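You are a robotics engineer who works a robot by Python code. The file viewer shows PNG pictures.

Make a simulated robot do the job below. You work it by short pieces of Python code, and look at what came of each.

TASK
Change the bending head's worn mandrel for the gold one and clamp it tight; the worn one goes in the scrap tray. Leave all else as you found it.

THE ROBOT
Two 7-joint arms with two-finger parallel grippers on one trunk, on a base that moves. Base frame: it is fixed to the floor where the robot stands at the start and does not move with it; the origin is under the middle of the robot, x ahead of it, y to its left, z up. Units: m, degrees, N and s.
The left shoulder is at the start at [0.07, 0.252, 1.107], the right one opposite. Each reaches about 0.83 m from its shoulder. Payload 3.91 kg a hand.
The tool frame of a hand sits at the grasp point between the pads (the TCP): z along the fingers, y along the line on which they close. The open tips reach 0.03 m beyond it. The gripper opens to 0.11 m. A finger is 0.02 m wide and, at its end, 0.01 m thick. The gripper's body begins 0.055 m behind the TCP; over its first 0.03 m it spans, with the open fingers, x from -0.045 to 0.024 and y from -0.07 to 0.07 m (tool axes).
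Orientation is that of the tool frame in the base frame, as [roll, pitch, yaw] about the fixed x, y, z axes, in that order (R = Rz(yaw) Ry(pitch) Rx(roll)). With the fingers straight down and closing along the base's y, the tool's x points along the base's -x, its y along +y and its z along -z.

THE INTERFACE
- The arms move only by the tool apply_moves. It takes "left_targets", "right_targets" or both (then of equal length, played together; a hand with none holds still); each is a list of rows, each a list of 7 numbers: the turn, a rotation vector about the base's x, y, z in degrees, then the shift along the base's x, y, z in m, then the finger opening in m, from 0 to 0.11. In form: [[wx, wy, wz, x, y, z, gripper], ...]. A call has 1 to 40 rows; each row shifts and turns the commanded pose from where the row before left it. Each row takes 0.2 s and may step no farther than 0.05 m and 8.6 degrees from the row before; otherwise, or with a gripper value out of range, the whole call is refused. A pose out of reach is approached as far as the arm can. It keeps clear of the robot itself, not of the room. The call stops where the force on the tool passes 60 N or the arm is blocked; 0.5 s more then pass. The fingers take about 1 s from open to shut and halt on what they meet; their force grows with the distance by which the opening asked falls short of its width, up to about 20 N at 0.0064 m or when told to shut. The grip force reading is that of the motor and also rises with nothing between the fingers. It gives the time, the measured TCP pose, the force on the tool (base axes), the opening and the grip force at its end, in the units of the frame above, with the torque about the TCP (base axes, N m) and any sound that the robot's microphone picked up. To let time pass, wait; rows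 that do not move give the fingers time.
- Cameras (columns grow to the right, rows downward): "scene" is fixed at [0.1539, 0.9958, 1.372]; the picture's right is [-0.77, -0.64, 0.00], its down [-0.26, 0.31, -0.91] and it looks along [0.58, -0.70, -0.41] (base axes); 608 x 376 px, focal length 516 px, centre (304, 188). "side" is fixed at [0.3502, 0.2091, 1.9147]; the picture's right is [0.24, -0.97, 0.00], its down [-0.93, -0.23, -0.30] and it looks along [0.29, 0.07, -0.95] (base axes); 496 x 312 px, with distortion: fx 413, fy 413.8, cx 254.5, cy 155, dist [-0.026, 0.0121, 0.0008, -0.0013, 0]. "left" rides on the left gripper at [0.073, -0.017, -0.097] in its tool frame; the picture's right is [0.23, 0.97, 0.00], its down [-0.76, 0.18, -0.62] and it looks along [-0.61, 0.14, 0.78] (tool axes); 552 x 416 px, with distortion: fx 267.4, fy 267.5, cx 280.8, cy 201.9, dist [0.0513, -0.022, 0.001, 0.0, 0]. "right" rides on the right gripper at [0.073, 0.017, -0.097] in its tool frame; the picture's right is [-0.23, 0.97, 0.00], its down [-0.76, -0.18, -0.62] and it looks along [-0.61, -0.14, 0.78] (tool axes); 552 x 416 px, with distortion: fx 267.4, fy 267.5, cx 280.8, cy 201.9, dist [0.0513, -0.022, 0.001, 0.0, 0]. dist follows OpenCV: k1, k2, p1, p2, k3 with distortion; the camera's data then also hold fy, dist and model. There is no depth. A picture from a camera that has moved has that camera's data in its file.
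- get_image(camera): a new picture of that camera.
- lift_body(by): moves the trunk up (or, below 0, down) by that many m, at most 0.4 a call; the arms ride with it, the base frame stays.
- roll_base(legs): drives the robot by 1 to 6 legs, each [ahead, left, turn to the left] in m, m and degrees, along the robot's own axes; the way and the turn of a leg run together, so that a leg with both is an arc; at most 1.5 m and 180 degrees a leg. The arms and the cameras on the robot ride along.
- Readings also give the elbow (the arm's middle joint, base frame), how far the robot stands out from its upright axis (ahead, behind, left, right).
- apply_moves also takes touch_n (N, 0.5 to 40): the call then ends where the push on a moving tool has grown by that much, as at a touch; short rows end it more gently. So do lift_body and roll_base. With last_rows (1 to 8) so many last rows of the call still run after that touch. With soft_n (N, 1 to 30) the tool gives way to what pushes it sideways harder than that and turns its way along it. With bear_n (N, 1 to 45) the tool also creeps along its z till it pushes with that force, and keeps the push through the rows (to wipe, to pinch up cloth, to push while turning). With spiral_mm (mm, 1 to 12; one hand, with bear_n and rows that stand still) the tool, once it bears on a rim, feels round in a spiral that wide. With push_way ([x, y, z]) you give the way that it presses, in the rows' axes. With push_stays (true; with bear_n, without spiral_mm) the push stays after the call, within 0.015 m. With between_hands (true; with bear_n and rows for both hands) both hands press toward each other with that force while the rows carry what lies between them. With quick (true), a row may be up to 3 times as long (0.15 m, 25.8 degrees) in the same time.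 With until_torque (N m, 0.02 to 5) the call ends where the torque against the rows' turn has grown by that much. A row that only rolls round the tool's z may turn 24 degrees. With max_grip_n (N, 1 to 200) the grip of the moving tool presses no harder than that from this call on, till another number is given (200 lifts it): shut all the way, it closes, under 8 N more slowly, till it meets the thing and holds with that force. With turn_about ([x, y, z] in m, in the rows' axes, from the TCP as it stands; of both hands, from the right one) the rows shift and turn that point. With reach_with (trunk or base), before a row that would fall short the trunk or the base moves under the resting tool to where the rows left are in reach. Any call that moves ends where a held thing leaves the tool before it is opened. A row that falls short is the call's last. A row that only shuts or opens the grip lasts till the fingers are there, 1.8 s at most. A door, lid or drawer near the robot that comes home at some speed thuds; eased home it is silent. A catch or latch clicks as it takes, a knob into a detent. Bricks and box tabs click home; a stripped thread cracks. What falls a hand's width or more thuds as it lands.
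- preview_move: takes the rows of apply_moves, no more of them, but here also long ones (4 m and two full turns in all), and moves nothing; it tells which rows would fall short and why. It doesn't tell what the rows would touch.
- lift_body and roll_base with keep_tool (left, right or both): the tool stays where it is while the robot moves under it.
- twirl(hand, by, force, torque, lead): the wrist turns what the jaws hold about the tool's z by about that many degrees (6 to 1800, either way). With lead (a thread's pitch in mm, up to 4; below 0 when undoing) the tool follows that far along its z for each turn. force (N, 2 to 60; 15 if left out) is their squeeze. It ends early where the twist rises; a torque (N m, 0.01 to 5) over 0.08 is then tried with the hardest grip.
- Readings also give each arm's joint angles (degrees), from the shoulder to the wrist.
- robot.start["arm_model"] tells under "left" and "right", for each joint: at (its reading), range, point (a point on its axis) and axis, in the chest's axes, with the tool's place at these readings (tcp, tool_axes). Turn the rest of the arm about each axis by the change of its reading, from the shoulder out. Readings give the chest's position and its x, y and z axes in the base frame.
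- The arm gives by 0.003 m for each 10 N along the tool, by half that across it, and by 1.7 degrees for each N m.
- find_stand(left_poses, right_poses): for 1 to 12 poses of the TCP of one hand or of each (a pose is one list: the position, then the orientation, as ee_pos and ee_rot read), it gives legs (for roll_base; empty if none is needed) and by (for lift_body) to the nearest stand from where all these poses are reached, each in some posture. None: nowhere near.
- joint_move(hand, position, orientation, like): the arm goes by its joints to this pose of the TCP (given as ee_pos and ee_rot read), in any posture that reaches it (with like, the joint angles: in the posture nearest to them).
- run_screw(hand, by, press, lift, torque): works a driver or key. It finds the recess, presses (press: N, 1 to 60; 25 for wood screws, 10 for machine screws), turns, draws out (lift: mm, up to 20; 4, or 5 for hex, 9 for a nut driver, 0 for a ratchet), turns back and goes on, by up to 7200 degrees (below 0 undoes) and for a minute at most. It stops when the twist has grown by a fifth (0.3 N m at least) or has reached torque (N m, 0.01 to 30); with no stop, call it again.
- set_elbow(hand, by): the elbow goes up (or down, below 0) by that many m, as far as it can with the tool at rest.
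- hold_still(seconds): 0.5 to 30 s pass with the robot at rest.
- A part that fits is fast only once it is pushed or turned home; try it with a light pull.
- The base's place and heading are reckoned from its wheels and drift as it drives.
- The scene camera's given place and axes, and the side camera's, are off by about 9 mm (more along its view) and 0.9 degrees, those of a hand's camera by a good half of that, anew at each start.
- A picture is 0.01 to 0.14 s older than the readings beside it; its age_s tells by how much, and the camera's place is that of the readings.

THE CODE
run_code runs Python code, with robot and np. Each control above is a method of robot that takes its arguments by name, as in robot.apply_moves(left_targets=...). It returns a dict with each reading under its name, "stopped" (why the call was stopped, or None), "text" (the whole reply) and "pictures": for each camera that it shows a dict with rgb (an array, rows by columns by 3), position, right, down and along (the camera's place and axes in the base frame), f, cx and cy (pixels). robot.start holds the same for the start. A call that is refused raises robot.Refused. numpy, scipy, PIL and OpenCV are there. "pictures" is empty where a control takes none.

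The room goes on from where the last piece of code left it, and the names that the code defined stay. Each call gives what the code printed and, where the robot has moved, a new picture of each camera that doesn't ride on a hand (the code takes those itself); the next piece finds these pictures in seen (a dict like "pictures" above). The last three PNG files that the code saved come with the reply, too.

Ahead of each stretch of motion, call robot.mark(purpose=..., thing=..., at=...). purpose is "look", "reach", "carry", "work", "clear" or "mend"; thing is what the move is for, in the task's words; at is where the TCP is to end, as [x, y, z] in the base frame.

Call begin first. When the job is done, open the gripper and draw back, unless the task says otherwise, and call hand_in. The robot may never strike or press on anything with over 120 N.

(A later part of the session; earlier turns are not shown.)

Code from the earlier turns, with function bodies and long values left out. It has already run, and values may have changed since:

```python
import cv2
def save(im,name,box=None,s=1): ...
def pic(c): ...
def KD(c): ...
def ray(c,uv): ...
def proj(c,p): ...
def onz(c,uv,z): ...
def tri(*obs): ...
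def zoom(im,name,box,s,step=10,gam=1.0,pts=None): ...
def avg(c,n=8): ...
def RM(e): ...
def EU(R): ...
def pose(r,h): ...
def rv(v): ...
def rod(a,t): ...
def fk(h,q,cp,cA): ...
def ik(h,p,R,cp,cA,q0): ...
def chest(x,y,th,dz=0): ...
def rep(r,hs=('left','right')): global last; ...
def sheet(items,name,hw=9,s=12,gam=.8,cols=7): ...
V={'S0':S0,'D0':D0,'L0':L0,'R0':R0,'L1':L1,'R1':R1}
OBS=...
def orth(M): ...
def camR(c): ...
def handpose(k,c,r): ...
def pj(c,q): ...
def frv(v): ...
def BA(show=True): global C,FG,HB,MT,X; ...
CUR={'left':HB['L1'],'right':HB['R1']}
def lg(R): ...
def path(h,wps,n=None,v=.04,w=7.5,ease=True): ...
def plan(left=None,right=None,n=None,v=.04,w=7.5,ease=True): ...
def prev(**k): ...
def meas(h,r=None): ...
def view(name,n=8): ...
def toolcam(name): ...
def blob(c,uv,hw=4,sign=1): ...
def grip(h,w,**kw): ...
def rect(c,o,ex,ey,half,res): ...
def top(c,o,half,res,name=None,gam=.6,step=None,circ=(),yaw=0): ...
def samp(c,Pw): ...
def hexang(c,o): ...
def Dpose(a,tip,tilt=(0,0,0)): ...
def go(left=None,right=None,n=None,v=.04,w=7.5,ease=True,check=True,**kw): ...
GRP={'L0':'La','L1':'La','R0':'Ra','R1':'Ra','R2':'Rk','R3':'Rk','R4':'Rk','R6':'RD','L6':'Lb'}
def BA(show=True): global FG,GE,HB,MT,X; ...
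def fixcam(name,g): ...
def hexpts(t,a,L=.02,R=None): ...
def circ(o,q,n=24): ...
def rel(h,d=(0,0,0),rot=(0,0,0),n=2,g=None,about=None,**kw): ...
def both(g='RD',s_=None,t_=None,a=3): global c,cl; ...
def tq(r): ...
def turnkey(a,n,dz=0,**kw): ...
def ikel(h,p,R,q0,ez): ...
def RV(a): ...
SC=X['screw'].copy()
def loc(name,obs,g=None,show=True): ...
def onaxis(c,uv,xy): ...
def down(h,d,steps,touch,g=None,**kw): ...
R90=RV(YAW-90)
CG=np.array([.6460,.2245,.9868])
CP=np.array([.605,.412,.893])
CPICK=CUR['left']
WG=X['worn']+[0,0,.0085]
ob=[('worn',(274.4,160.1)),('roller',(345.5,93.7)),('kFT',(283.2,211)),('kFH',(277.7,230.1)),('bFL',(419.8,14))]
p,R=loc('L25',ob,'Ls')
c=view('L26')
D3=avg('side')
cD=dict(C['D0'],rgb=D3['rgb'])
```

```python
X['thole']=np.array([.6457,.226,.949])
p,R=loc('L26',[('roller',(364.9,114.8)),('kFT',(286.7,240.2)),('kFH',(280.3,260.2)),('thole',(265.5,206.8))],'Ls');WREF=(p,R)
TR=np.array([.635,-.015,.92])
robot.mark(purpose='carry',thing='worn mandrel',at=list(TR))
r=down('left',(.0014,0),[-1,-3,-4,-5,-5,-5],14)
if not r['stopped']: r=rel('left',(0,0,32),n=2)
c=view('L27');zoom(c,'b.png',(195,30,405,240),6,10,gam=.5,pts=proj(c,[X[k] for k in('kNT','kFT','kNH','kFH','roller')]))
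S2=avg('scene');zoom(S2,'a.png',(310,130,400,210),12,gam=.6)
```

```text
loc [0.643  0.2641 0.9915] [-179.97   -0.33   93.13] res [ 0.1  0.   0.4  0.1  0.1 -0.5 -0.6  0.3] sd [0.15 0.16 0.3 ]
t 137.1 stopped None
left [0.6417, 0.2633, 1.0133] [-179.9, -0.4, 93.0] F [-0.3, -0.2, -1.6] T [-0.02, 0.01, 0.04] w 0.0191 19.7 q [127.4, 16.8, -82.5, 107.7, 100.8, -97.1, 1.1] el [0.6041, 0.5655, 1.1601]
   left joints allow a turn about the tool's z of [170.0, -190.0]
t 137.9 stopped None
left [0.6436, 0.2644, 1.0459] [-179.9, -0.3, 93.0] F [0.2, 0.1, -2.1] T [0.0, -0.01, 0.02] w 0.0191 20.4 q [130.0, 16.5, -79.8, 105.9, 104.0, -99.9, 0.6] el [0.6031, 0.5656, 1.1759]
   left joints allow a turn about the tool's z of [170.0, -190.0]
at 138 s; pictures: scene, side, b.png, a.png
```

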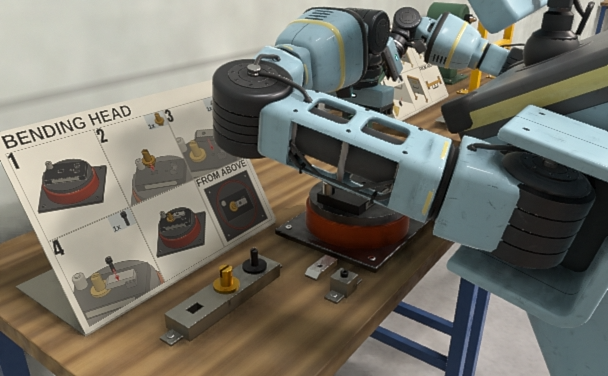

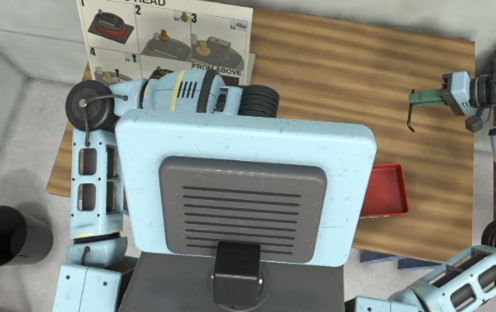

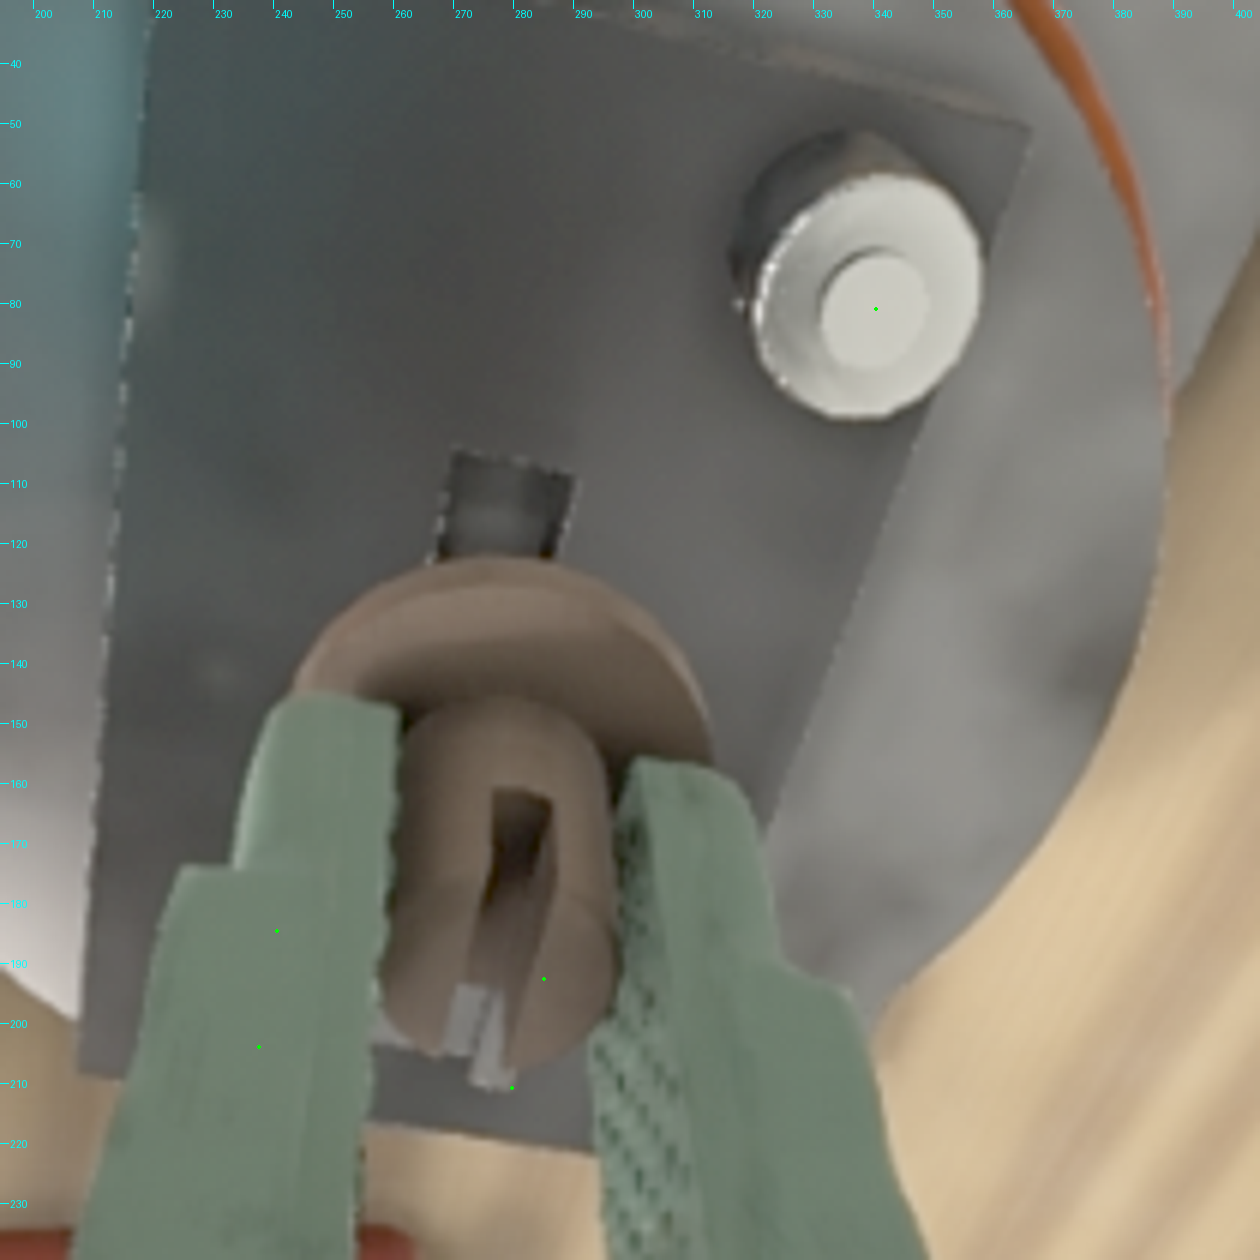

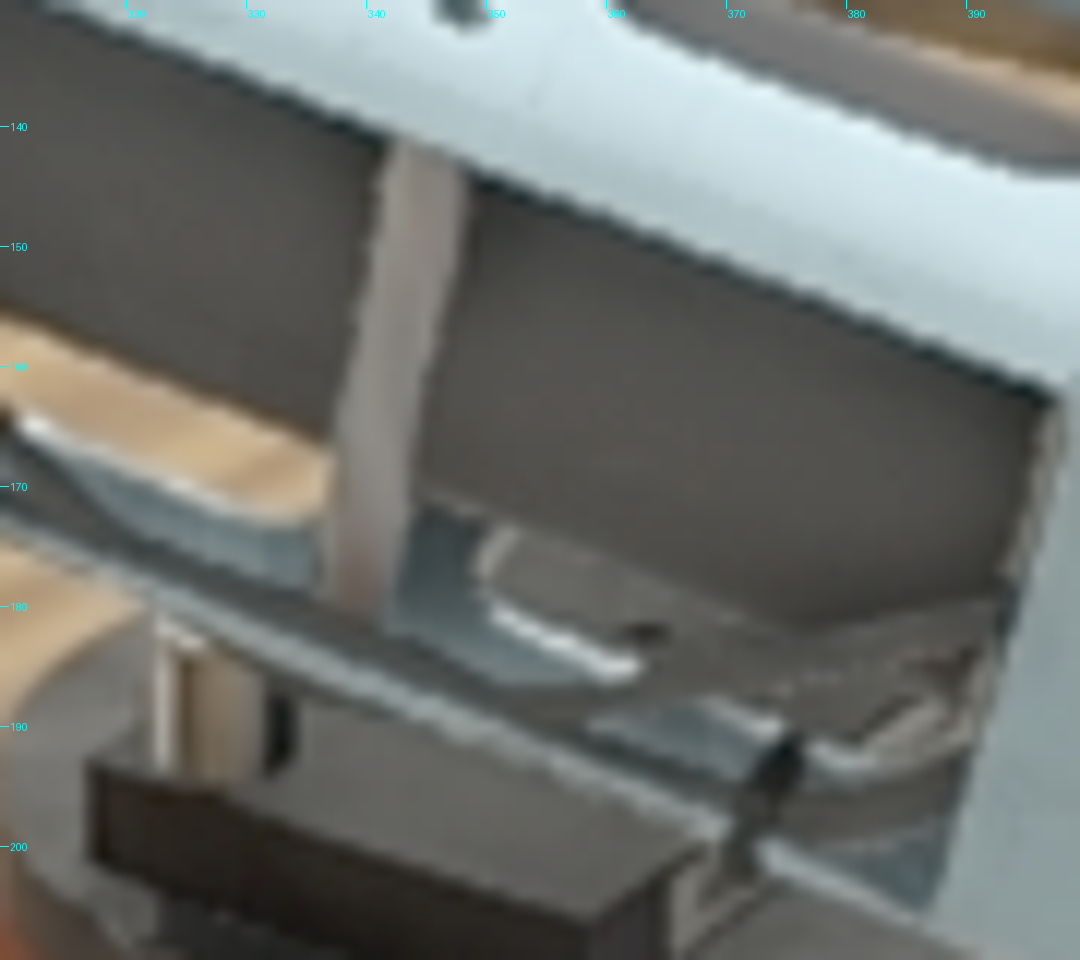

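```python
CUR['left']=meas('left');TR=np.array([.63,-.012,.92])
r=go(left=[([.64,.16,1.045],None,None),([.632,.02,1.02],None,None),(TR+[0,0,.055],None,None),(TR+[0,0,.016],None,None)])
c=view('L28');save(c,'b.png',None,2)
r=down('left',(0,0),[3]*10,3)
c=view('L29');save(c,'a.png',None,2)
save(pic('right'),'c.png',None,2)
```

```text
Traceback (most recent call last):
  File "code52", line 3, in <module>
    r=go(left=[([.64,.16,1.045],None,None),([.632,.02,1.02],None,None),(TR+[0,0,.055],None,None),(TR+[0,0,.016],None,None)])
  File "code19", line 6, in go
    if 'every row is in reach' not in t: raise RuntimeError(t)
                                         ^^^^^^^^^^^^^^^^^^^^^
RuntimeError: left hand would fall short: row 6, 7, 8, 9 (row 6: the arm would meet the robot's body; short by 0.028 m and 0.0 degrees; no clear posture reaches the last pose from here; it does with the base 0.0 m ahead and -0.1 to the left; it does with the tool turned by [-30.0, -2.0, 0.0] degrees about the base axes; with reach_with the robot looks for a place from which the rows are in reach)
at 138 s; pictures: scene, side
```

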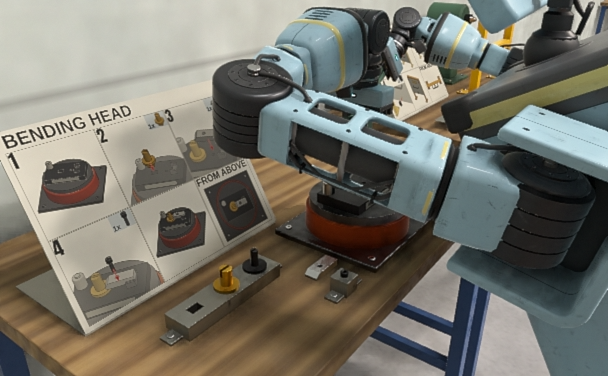

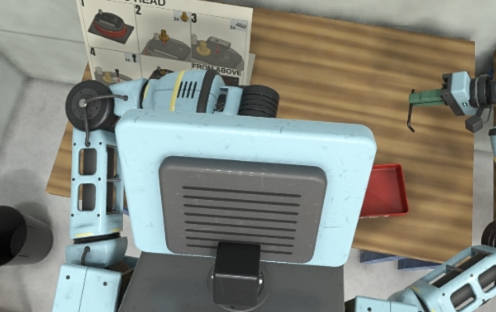

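```python
def trayw(t,TR):
    Rt=rv([-t,0,0])@R90
    return [([.643,.17,1.05],rv([-t*.55,0,0])@R90,None),(TR+[0,.03,.10],Rt,None),(TR+[0,.004,.05],Rt,None),(TR+[0,0,.014],Rt,None)]
for t,TR in((20,[.645,.02,.921]),(25,[.645,.015,.92]),(30,[.645,.01,.919]),(35,[.645,.005,.917])):
    print(t);prev(left=trayw(t,np.array(TR)))
```

```text
20
every row is in reach
25
every row is in reach
30
every row is in reach
35
every row is in reach
at 138 s; pictures: scene, side
```

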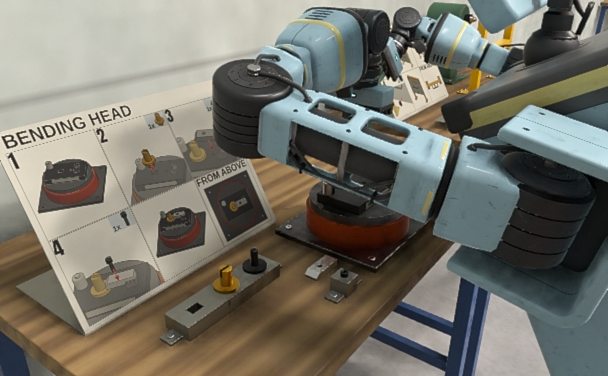

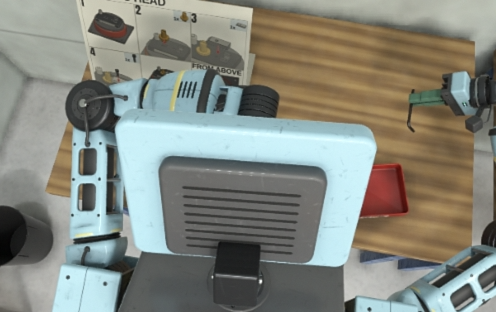

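```python
TR=np.array([.648,.012,.922])
for t in(12,15,18,21,25):
    pl=plan(left=trayw(t,TR))
    if 'every row' in robot.preview_move(left_targets=pl['left'][0].tolist())['text']: break
t+=2;print(t)
robot.mark(purpose='carry',thing='worn mandrel',at=list(TR))
r=go(left=trayw(t,TR))
r=down('left',(0,0),[3]*9,3)
c=view('L29');save(c,'a.png',None,2)
save(pic('right'),'c.png',None,2)
```

```text
23
t 140.2 stopped None
left [0.6486, 0.0103, 0.9363] [-178.6, 23.2, 93.4] F [0.5, -0.1, -1.4] T [0.03, 0.03, 0.02] w 0.0191 20.0 q [115.0, -13.6, -86.3, 79.0, 86.2, -70.6, 1.3] el [0.6099, 0.3907, 1.0934]
   left joints allow a turn about the tool's z of [170.0, -170.0]
  off [-0.8 -1.2 -0.1] [-0.19  0.11  0.04]
t 142.1 stopped stopped in row 7 (left hand): the force on the tool changed by as much as was asked; the commanded pose now lies on the row's line, as far along as the tool got
left [0.6492, 0.0105, 0.9207] [-178.6, 23.2, 93.4] F [0.4, -0.7, 1.1] T [0.01, -0.01, 0.01] w 0.0191 20.1 q [113.5, -13.5, -87.6, 78.6, 85.1, -69.4, 0.9] el [0.6062, 0.3922, 1.085]
   left joints allow a turn about the tool's z of [170.0, -170.0]
   stopped in row 7 (left hand) the force on the tool changed by as much as was asked; the commanded pose now lies on the row's line, as far along as the tool got
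at 142 s; pictures: scene, side, a.png, c.png
```

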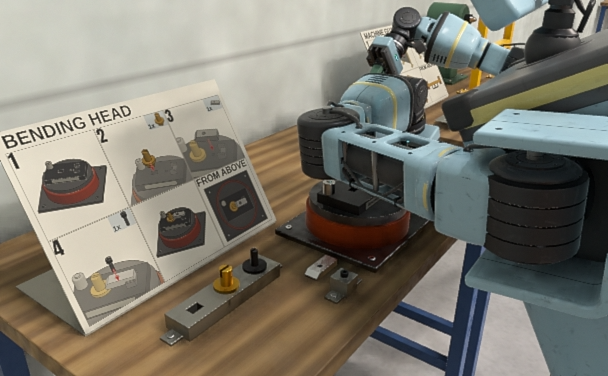

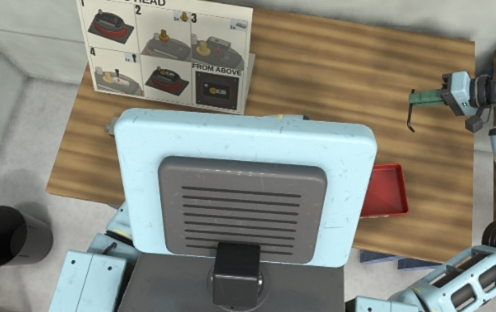

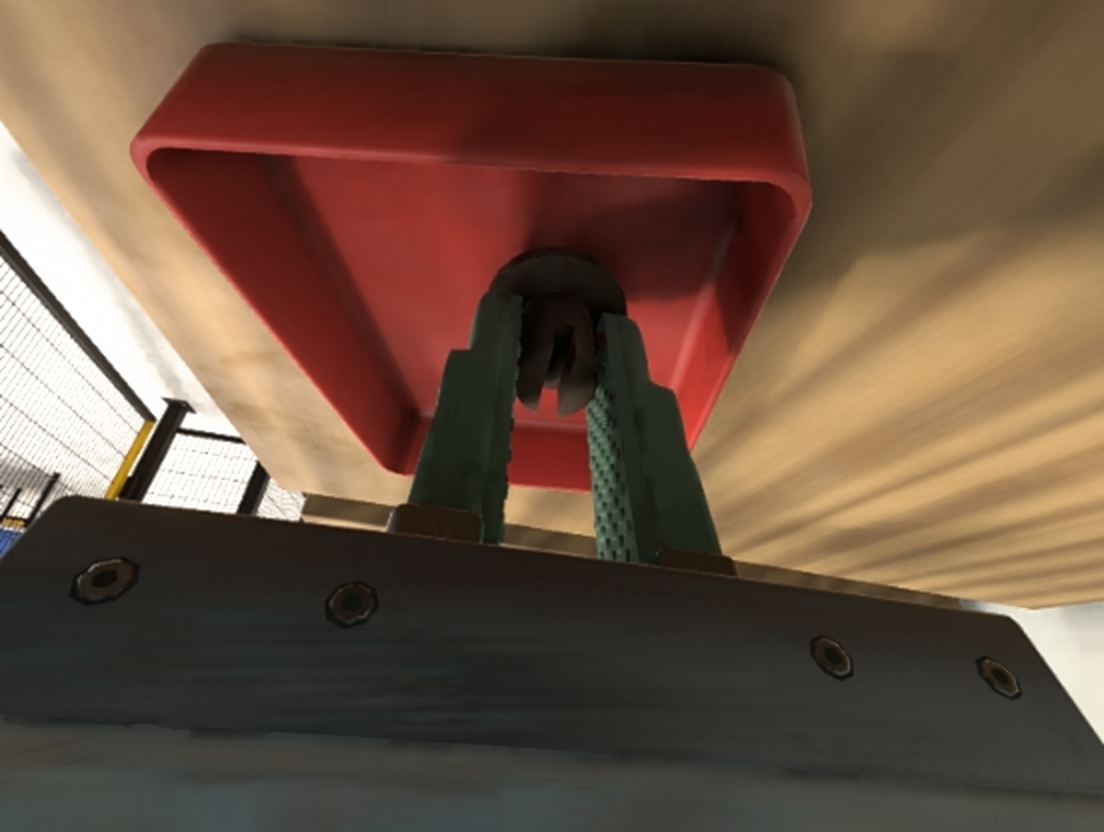

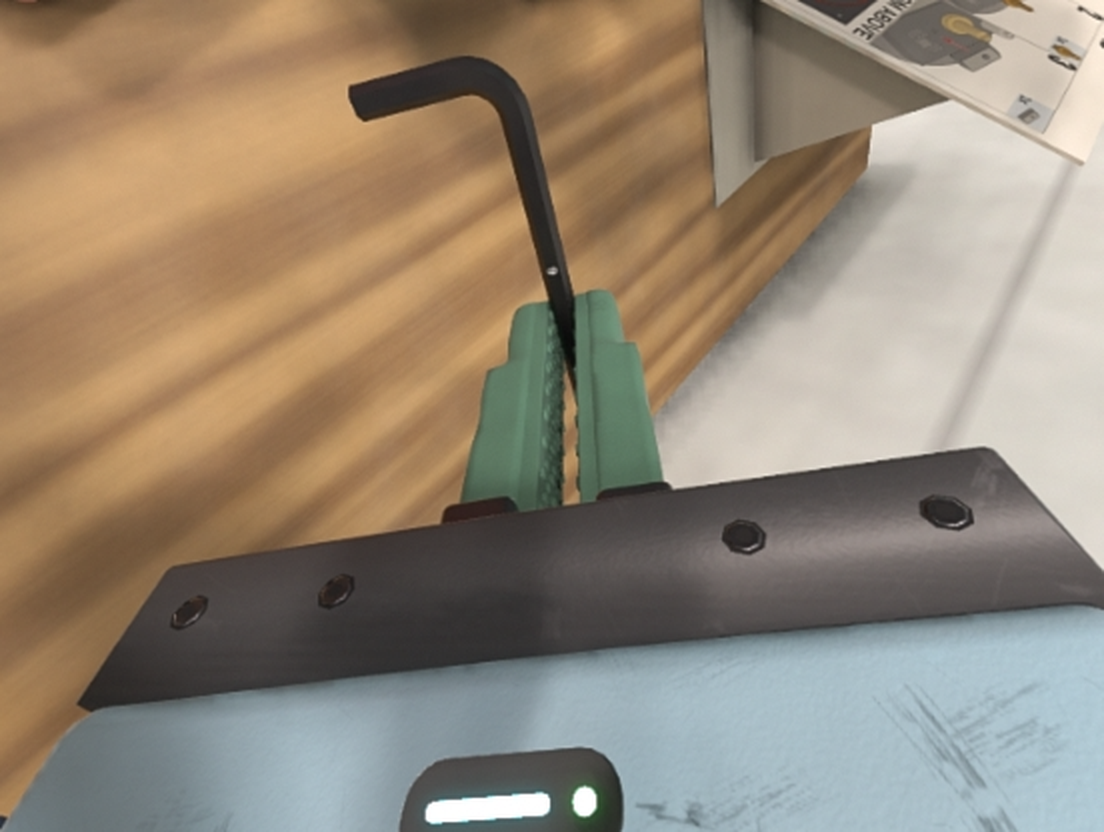

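```python
robot.mark(purpose='clear',thing='worn mandrel',at=list(TR+[0,.03,.1]))
r=grip('left',.036)
save(pic('left'),'c.png',None,1.5)
Rt=rv([-23,0,0])@R90;CUR['left']=(np.array([.6485,.0115,.9205]),Rt)
GG=X['gold']+[0,0,.0085]
robot.mark(purpose='reach',thing='gold mandrel',at=list(GG))
r=go(left=[(TR+[0,.012,.045],Rt,None),(TR+[0,.06,.105],Rt,None),([.65,.28,1.05],rv([-8,0,0])@R90,None),(GG+[-.003,-.04,.085],R90,None),(GG+[0,0,.032],R90,.033)],v=.047)
c=view('L30');save(c,'a.png',None,2)
zoom(c,'b.png',(195,30,395,240),6,10,gam=.8,pts=proj(c,[X[k] for k in('gold','rackh','rNR','rFR','rackb')]))
```

```text
t 142.7 stopped None
left [0.6492, 0.0105, 0.9207] [-178.7, 23.2, 93.4] F [-0.8, 0.5, -0.8] T [-0.02, 0.01, 0.01] w 0.0361 0.1 q [113.5, -13.5, -87.6, 78.7, 85.1, -69.4, 1.0] el [0.6062, 0.3922, 1.085]
   left_mean force [0.36, 0.09, -0.07]
   right_mean force [-0.28, 0.09, -0.11]
   left joints allow a turn about the tool's z of [170.0, -170.0]
t 146.5 stopped None
left [0.6672, 0.5646, 0.9576] [179.7, 0.5, 93.0] F [1.0, -0.5, -0.1] T [-0.02, 0.0, 0.0] w 0.0337 0.1 q [113.3, 63.4, -77.5, 115.3, 91.3, -97.5, -39.2] el [0.44, 0.772, 1.1057]
   left joints allow a turn about the tool's z of [130.0, -210.0]
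  off [-0.9 -1.5  0.2] [-0.46 -0.25 -0.05]
at 146 s; pictures: scene, side, c.png, a.png, b.png
```

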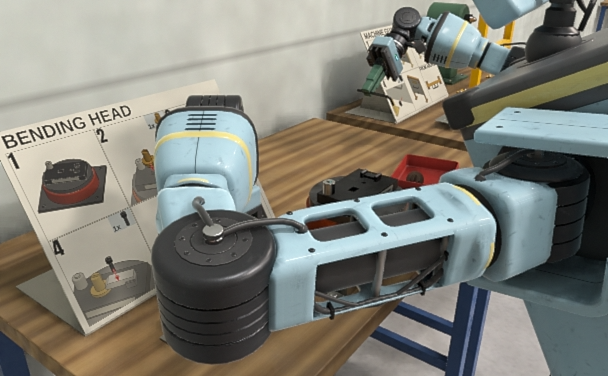

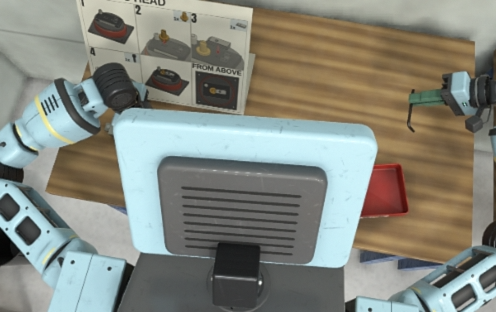

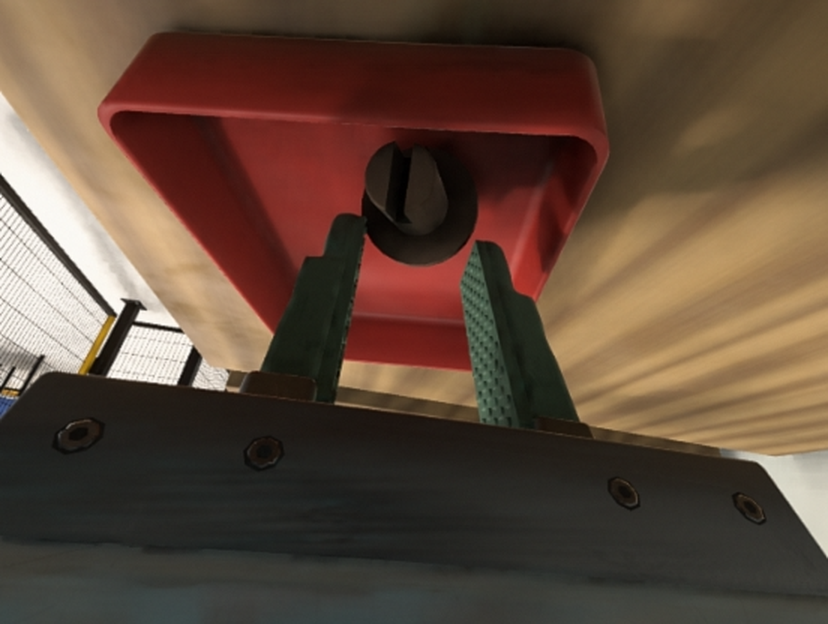

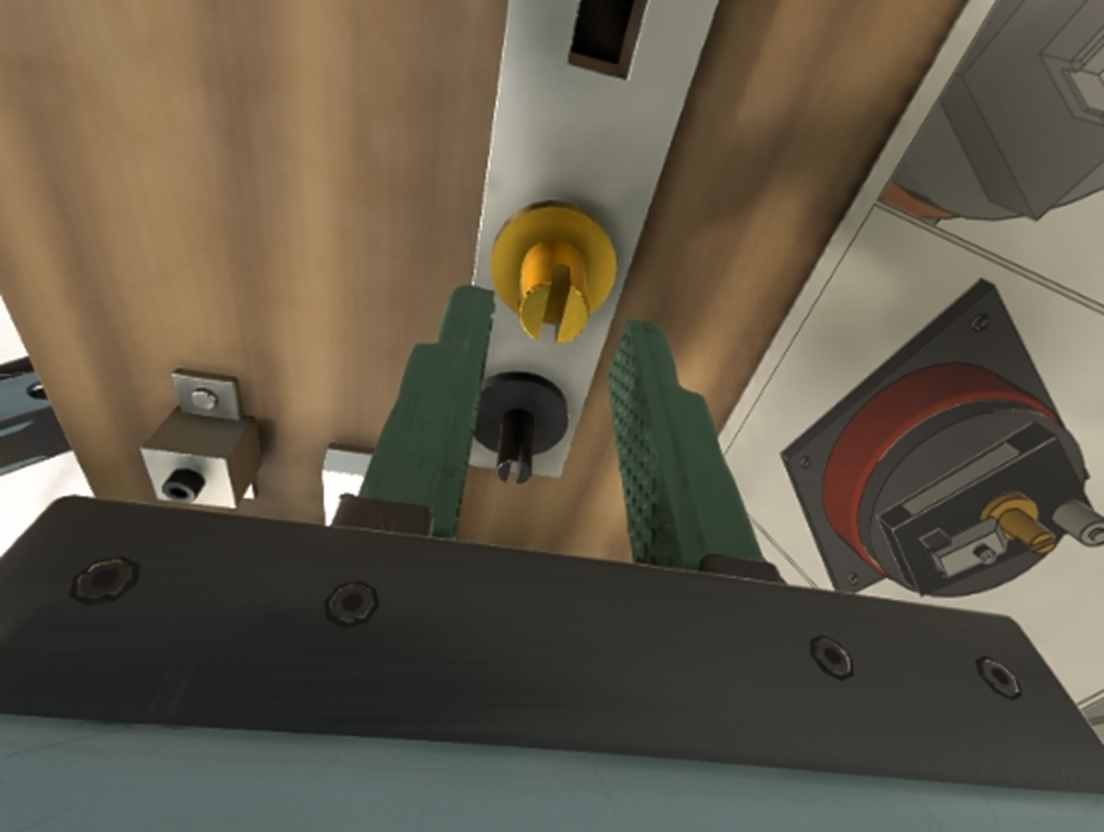

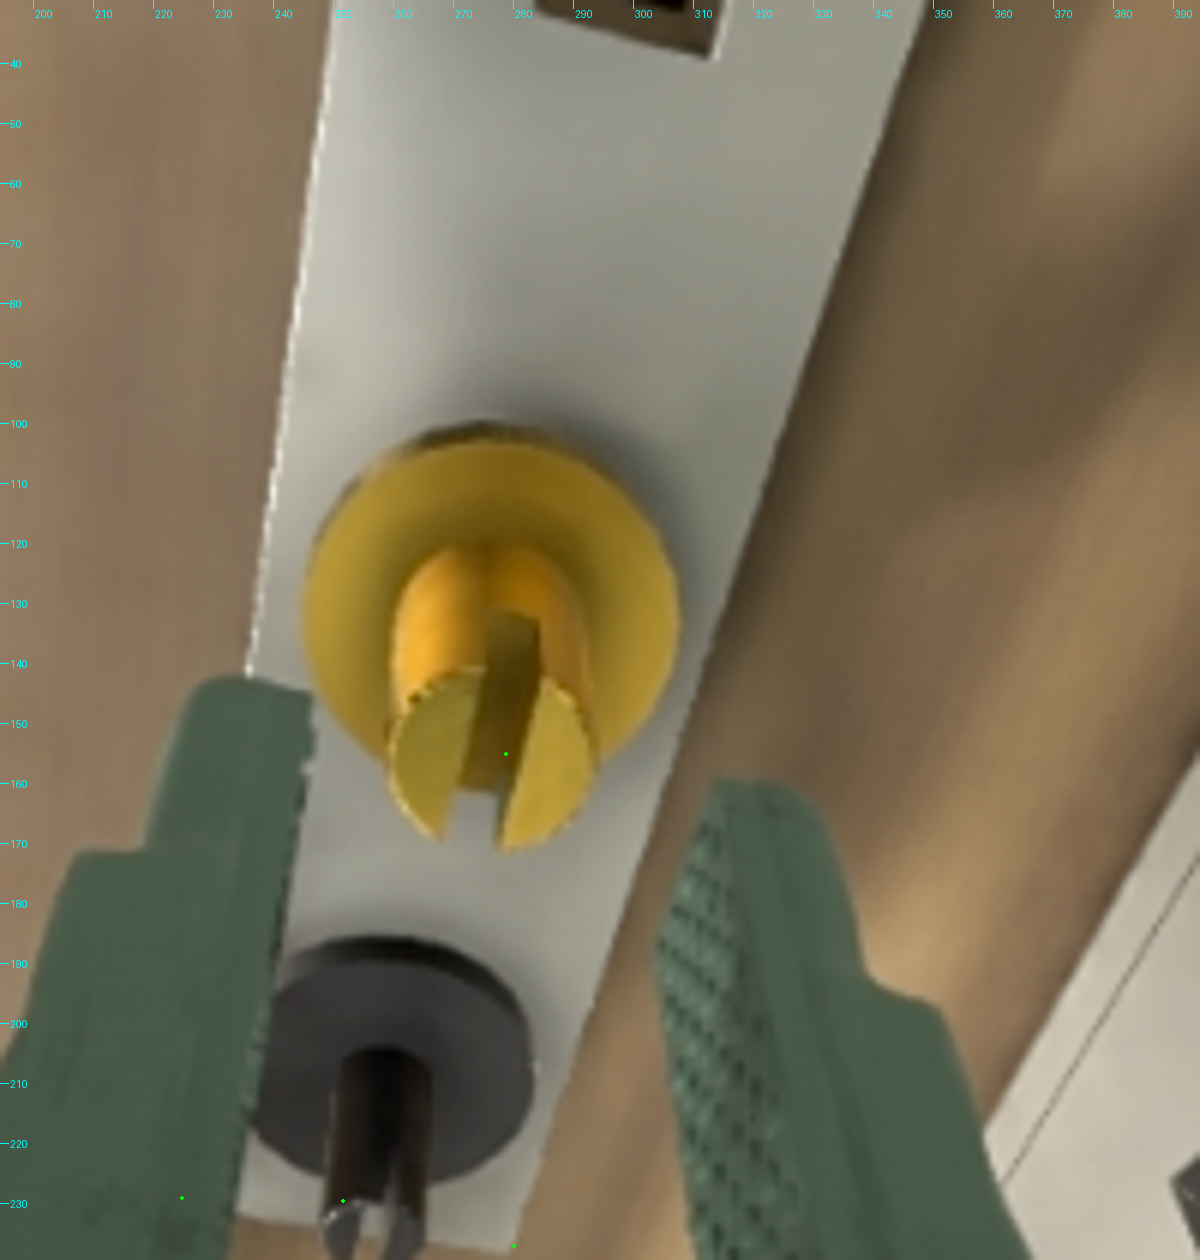

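```python
p,R=loc('L30',[('gold',(276.5,156.7)),('rFR',(279.3,238)),('hNL',(70.5,223.3)),('hFL',(112.8,228.5))])
print((GG-p)*1000)
CUR['left']=(p+[0,.0005,0],rv([-.3,-.15,0])@R90)
r=go(left=[(GG,R90,.03)],v=.015)
r=grip('left',0)
c=view('L31')
a=np.concatenate([V['L26']['rgb'][110:220,225:335],V['L31']['rgb'][110:220,225:335]],1)
zoom(c,'b.png',(225,110,335,220),10,10,gam=.8);zoom(V['L27'],'a.png',(225,110,335,220),10,10,gam=.5)
```

```text
loc [0.6674 0.5667 0.9588] [179.93   0.49  93.03] res [ 0.2  0.  -0.3 -0.5 -0.3 -0.1  0.4  0.5] sd [0.18 0.26 0.39]
[  0.0705  -0.4246 -33.4236]
t 147.9 stopped None
left [0.6687, 0.5643, 0.9244] [-179.9, 0.1, 93.0] F [0.6, 0.0, -0.1] T [-0.05, 0.01, 0.0] w 0.0305 0.1 q [112.6, 63.7, -81.9, 115.7, 88.7, -93.4, -39.3] el [0.4389, 0.7723, 1.0966]
   left joints allow a turn about the tool's z of [130.0, -210.0]
  off [ 0.4 -1.  -1.3] [-0.08  0.09 -0.14]
t 148.4 stopped None
left [0.6686, 0.5644, 0.9243] [-179.9, 0.1, 93.0] F [0.2, -0.2, 0.0] T [0.0, 0.0, -0.01] w 0.0195 20.3 q [112.5, 63.7, -81.9, 115.7, 88.6, -93.3, -39.3] el [0.4389, 0.7723, 1.0966]
   left_mean force [-0.1, 0.02, -0.03]
   right_mean force [0.1, -0.16, -0.05]
   left joints allow a turn about the tool's z of [130.0, -210.0]
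at 148 s; pictures: scene, side, b.png, a.png
```

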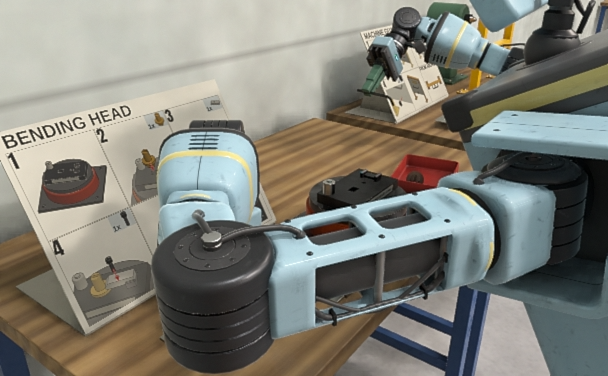

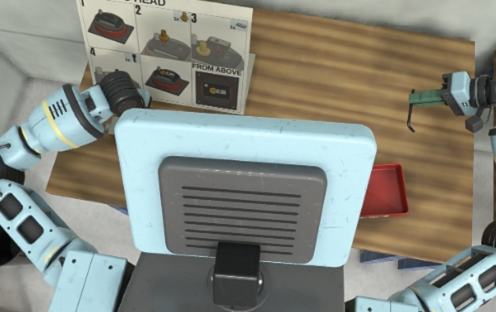

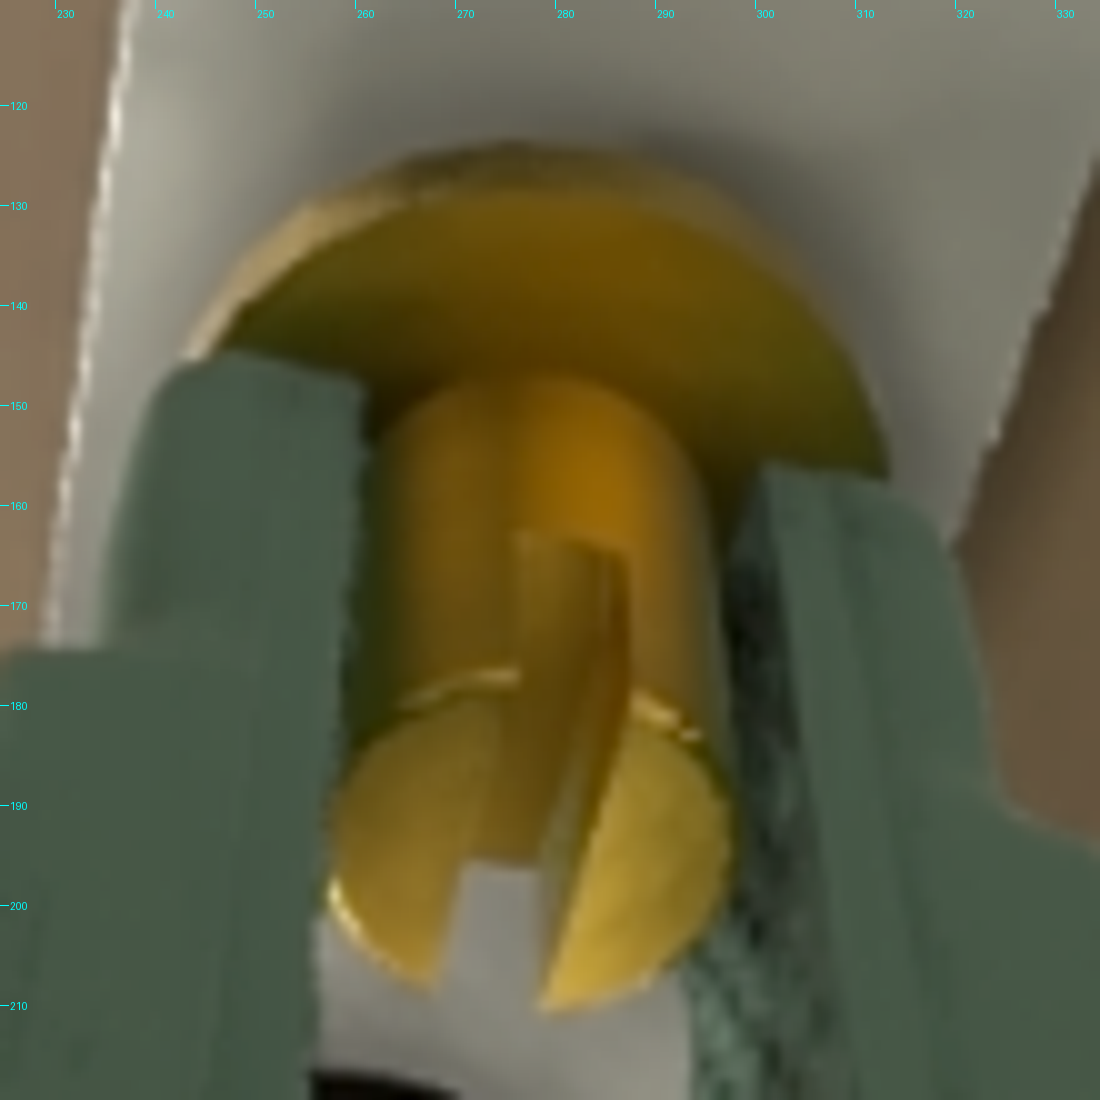

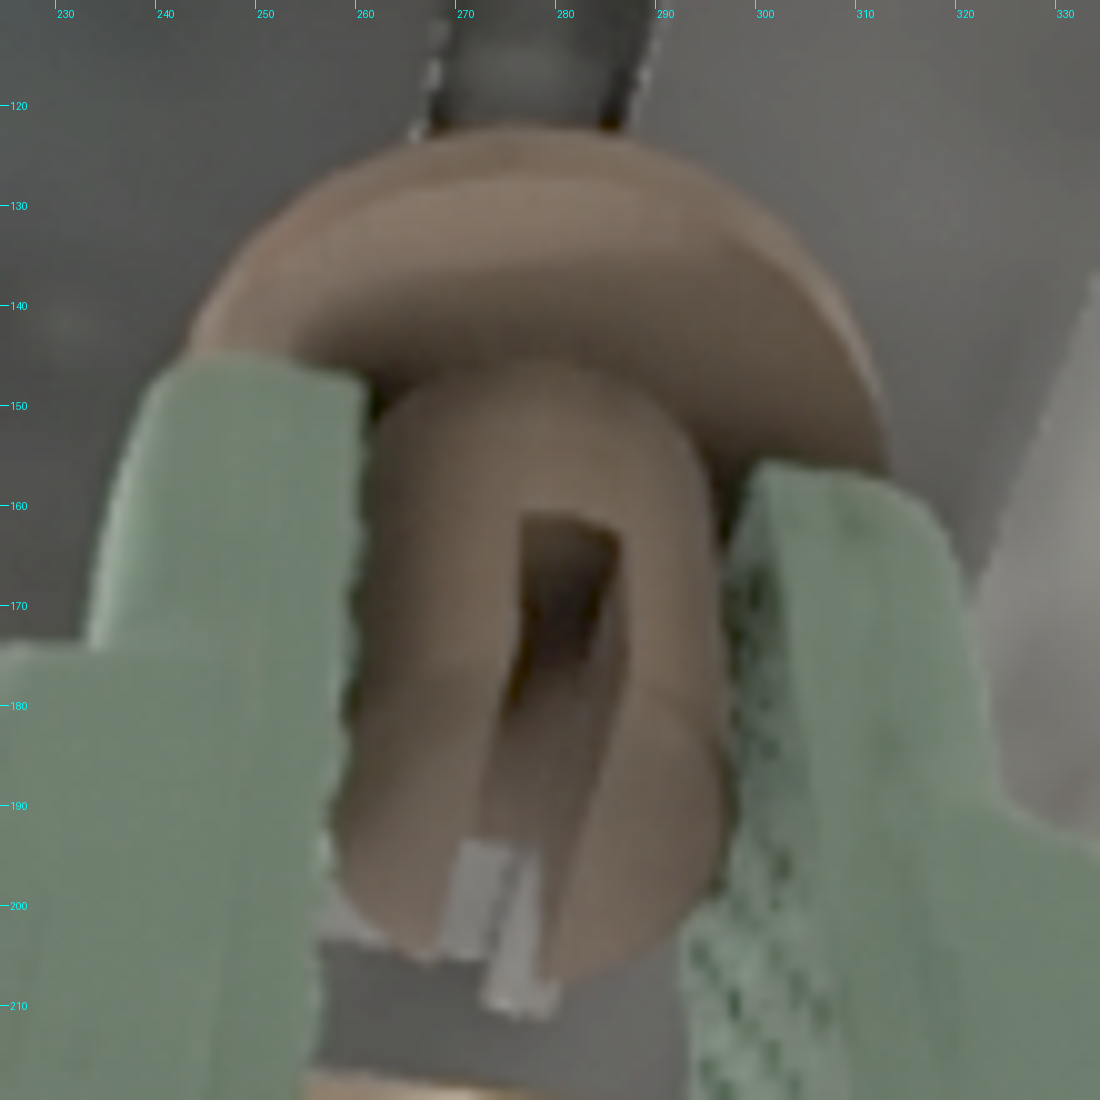

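```python
p,R=loc('L27',[('roller',(340.2,81.1)),('kFH',(279.8,211.3))],'Ls')
print('seat corners',onz(C['L27'],(269.9,104.3),.949),onz(C['L27'],(290.6,108.6),.949))
SEAT=np.array([.6437,.2643,.990])
robot.mark(purpose='carry',thing='gold mandrel',at=list(SEAT))
r=down('left',(0,0),[-2,-4,-5,-5,-5],14)
assert not r['stopped']
CUR['left']=(GG+[0,0,.021],R90)
r=go(left=[(GG+[0,-.005,.06],None,None),([.655,.44,1.05],None,None),(SEAT+[0,.025,.062],None,None),(SEAT+[0,0,.04],None,None),(SEAT+[0,0,.025],None,None)])
c=view('L32');zoom(c,'b.png',(195,50,405,260),6,10,gam=.5,pts=proj(c,[X[k] for k in('kFT','kFH','roller','thole')]));save(c,'a.png',None,2)
```

```text
loc [0.6431 0.2648 1.0455] [-179.84   -0.31   92.98] res [ 0.1  0.1 -0.1 -0.1] sd [0.25 0.23 0.59]
seat corners [0.6355 0.2742 0.949 ] [0.6503 0.2753 0.949 ]
t 149.8 stopped None
left [0.6684, 0.5662, 0.9446] [-179.9, 0.1, 93.0] F [0.3, -0.2, -1.3] T [-0.01, 0.0, 0.02] w 0.0195 19.7 q [114.3, 63.6, -80.2, 115.5, 90.8, -95.9, -39.2] el [0.4426, 0.7717, 1.1049]
   left joints allow a turn about the tool's z of [130.0, -210.0]
t 152.8 stopped None
left [0.6438, 0.2607, 1.014] [-179.7, -0.1, 93.0] F [0.0, -0.3, -1.9] T [0.02, 0.0, -0.03] w 0.0195 19.9 q [128.5, 16.7, -84.1, 107.5, 101.5, -95.5, 0.9] el [0.6013, 0.5636, 1.1711]
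   left joints allow a turn about the tool's z of [170.0, -190.0]
  off [-1.2 -3.4 -1.5] [ 0.1   0.24 -0.04]
at 153 s; pictures: scene, side, b.png, a.png
```

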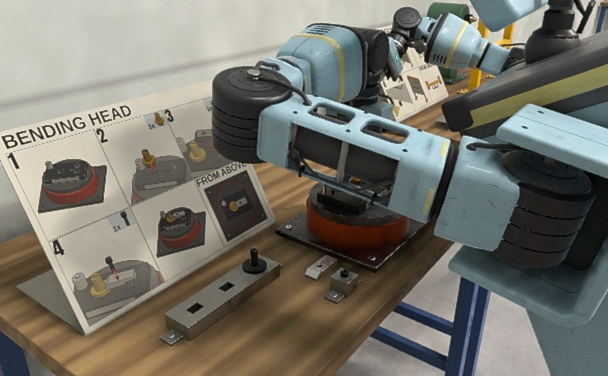

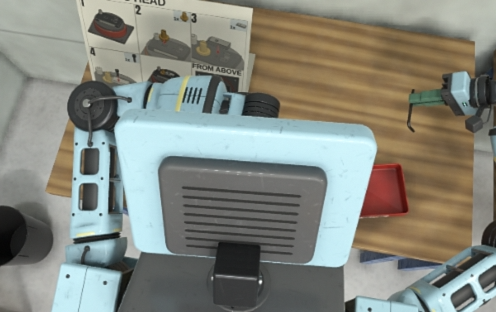

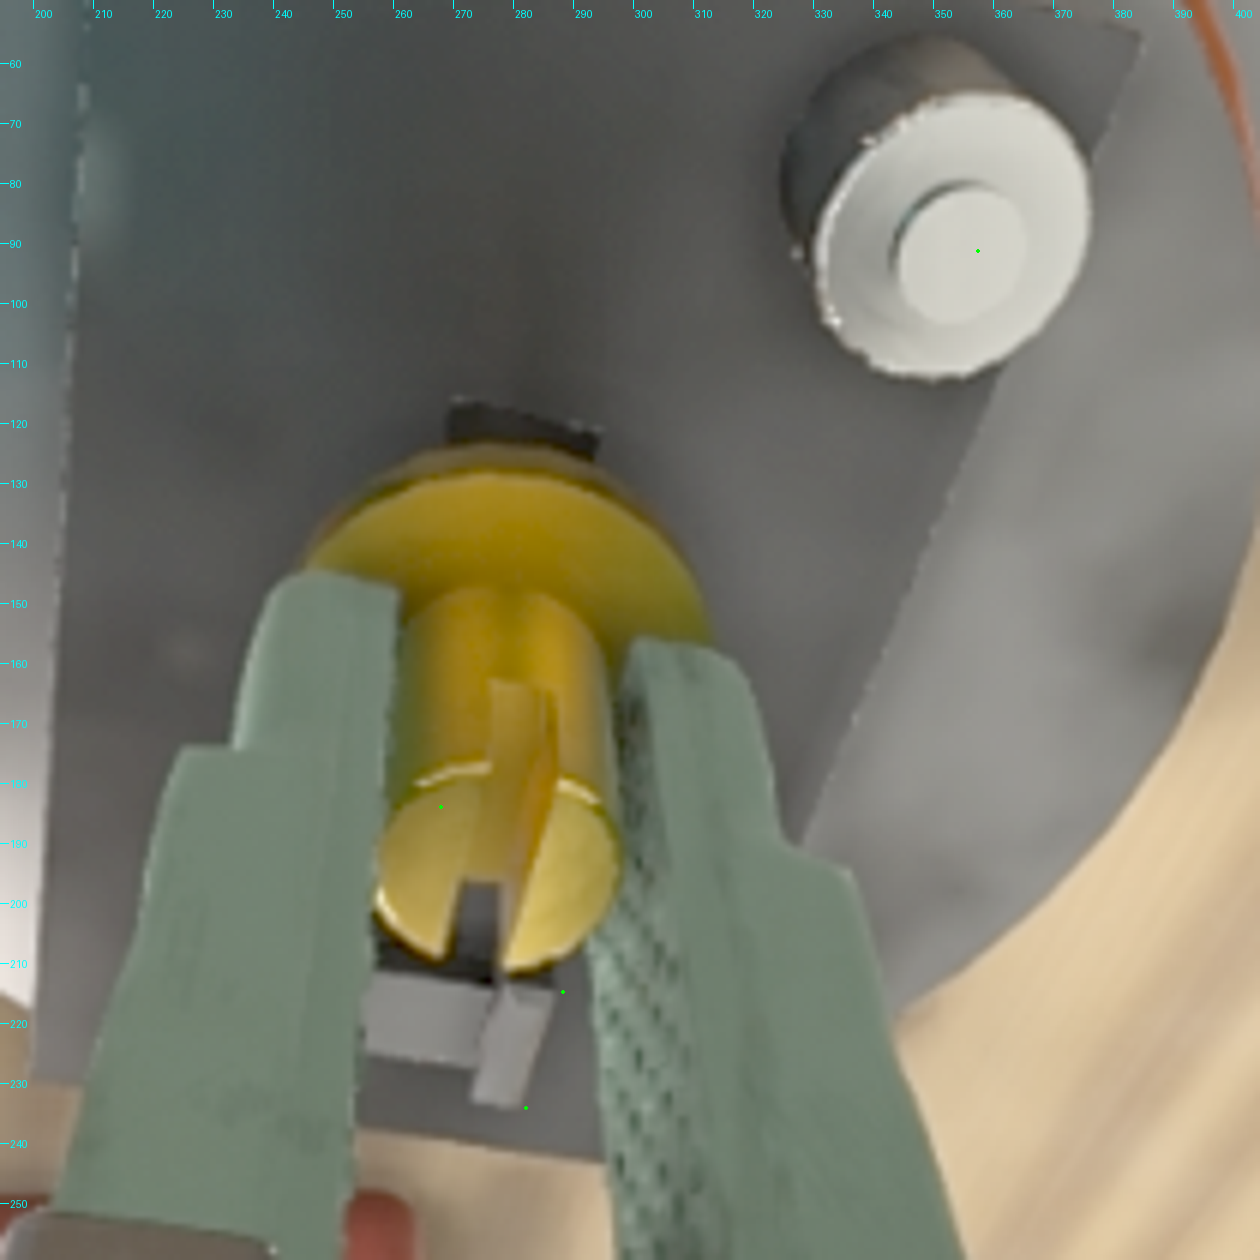

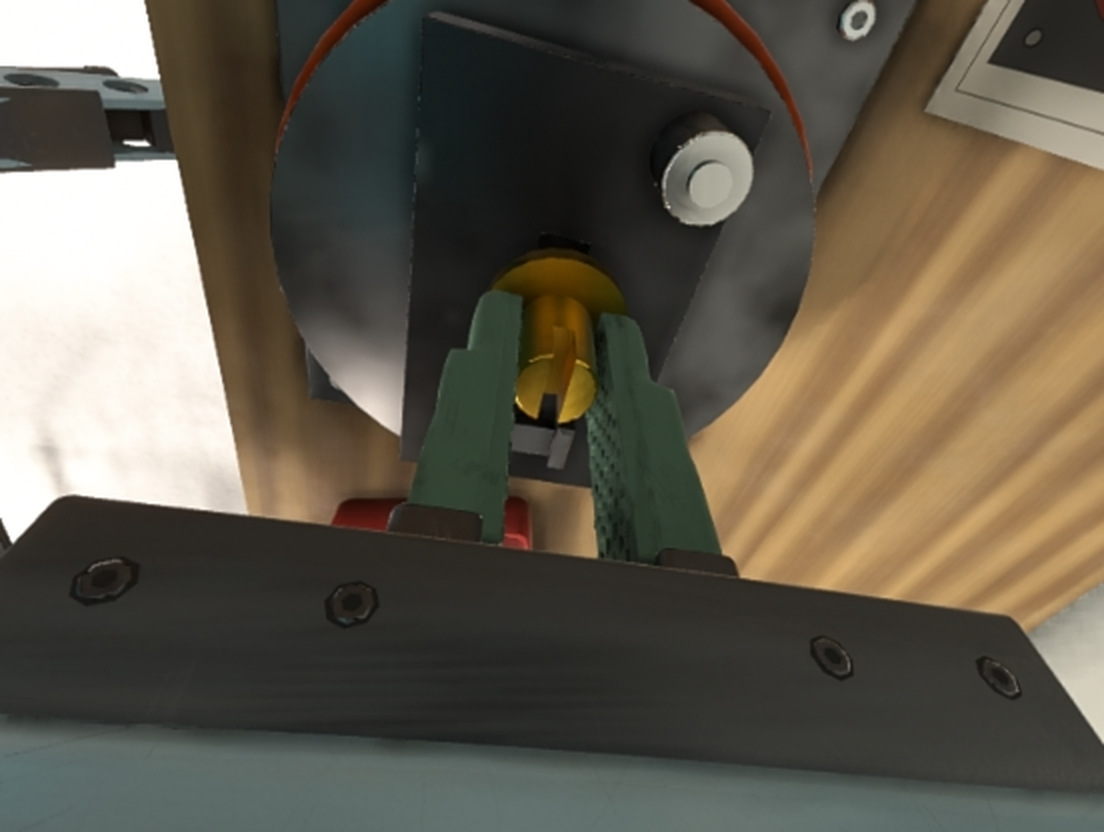

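```python
X['sN']=np.array([.6355,.2742,.949]);X['sF']=np.array([.6503,.2753,.949])
p,R=loc('L32',[('roller',(355,91.9)),('kFT',(286.9,214.2)),('kFH',(280.9,234)),('bFL',(428.2,9.7)),('sN',(270,115.8)),('sF',(295,121))],'Ls')
SH=np.array([0,0,.055])
tgt=WREF[0]+WREF[1]@[0,0,.05]+[.0003,.0003,0];print(tgt,p+R@SH)
d=(tgt-(p+R@SH))*1000;print(d)
r=rel('left',(d[0],d[1],-2.5))
c=view('L33');zoom(c,'b.png',(235,60,405,250),7,10,gam=.5)
def track(a,b,uv,guess=None,hw=7,sr=12):
    ga=V[a]['rgb'].astype(np.float32).mean(2)**.6;gb=V[b]['rgb'].astype(np.float32).mean(2)**.6;guess=uv if guess is None else guess;k=6
    def cut(g,c,h): return cv2.warpAffine(g,np.array([[1/k,0,c[0]-h],[0,1/k,c[1]-h]]),(2*h*k+1,2*h*k+1),flags=cv2.INTER_CUBIC|cv2.WARP_INVERSE_MAP,borderMode=cv2.BORDER_REPLICATE)
    m=cv2.matchTemplate(cut(gb,guess,hw+sr),cut(ga,uv,hw),cv2.TM_CCOEFF_NORMED);_,q,_,l=cv2.minMaxLoc(m)
    return (round(guess[0]+l[0]/k-sr,2),round(guess[1]+l[1]/k-sr,2)),round(q,2)
def reloc(a,b,obs,g='Ls',hws={}):
    out=[]
    for k,uv in obs:
        u,q=track(a,b,uv,tuple(proj(C[b],X[k])),hw=hws.get(k,14 if k=='roller' else 6),sr=7);print(k,u,q,end='; ')
        if q>.75: out.append((k,u))
    print();return loc(b,out,g),out
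ob32=[('roller',(355,91.9)),('kFT',(286.9,214.2)),('kFH',(280.9,234)),('bFL',(428.2,9.7))]
(p,R),ob33=reloc('L32','L33',ob32);print((tgt-(p+R@SH))*1000)
```

```text
loc [0.6433 0.2615 1.0144] [-179.79   -0.08   93.04] res [ 0.1 -0.4  0.2  0.2  0.1 -0.4  0.4  0.4  0.2  0.3 -0.8 -0. ] sd [0.13 0.15 0.26]
[0.6433 0.2647 0.9415] [0.6431 0.2616 0.9594]
[  0.1504   3.1127 -17.9506]
t 153.6 stopped None
left [0.645, 0.2651, 1.0115] [-179.7, -0.1, 93.0] F [0.5, -0.5, -1.2] T [0.02, -0.02, 0.0] w 0.0195 19.9 q [128.2, 17.4, -84.2, 107.9, 101.3, -95.5, 0.5] el [0.6012, 0.5697, 1.1671]
   left joints allow a turn about the tool's z of [170.0, -190.0]
roller (np.float64(350.18), np.float64(101.9)) 0.97; kFT (np.float64(284.24), np.float64(215.12)) 0.56; kFH (np.float64(278.19), np.float64(239.42)) 0.99; bFL (np.float64(424.8), np.float64(16.81)) 0.94; 
loc [0.6444 0.2659 1.012 ] [-179.76   -0.05   93.01] res [-0.2 -0.2 -0.   0.   0.3  0.3] sd [0.18 0.17 0.33]
[ -0.9331  -1.2697 -15.4739]
at 154 s; pictures: scene, side, b.png
```

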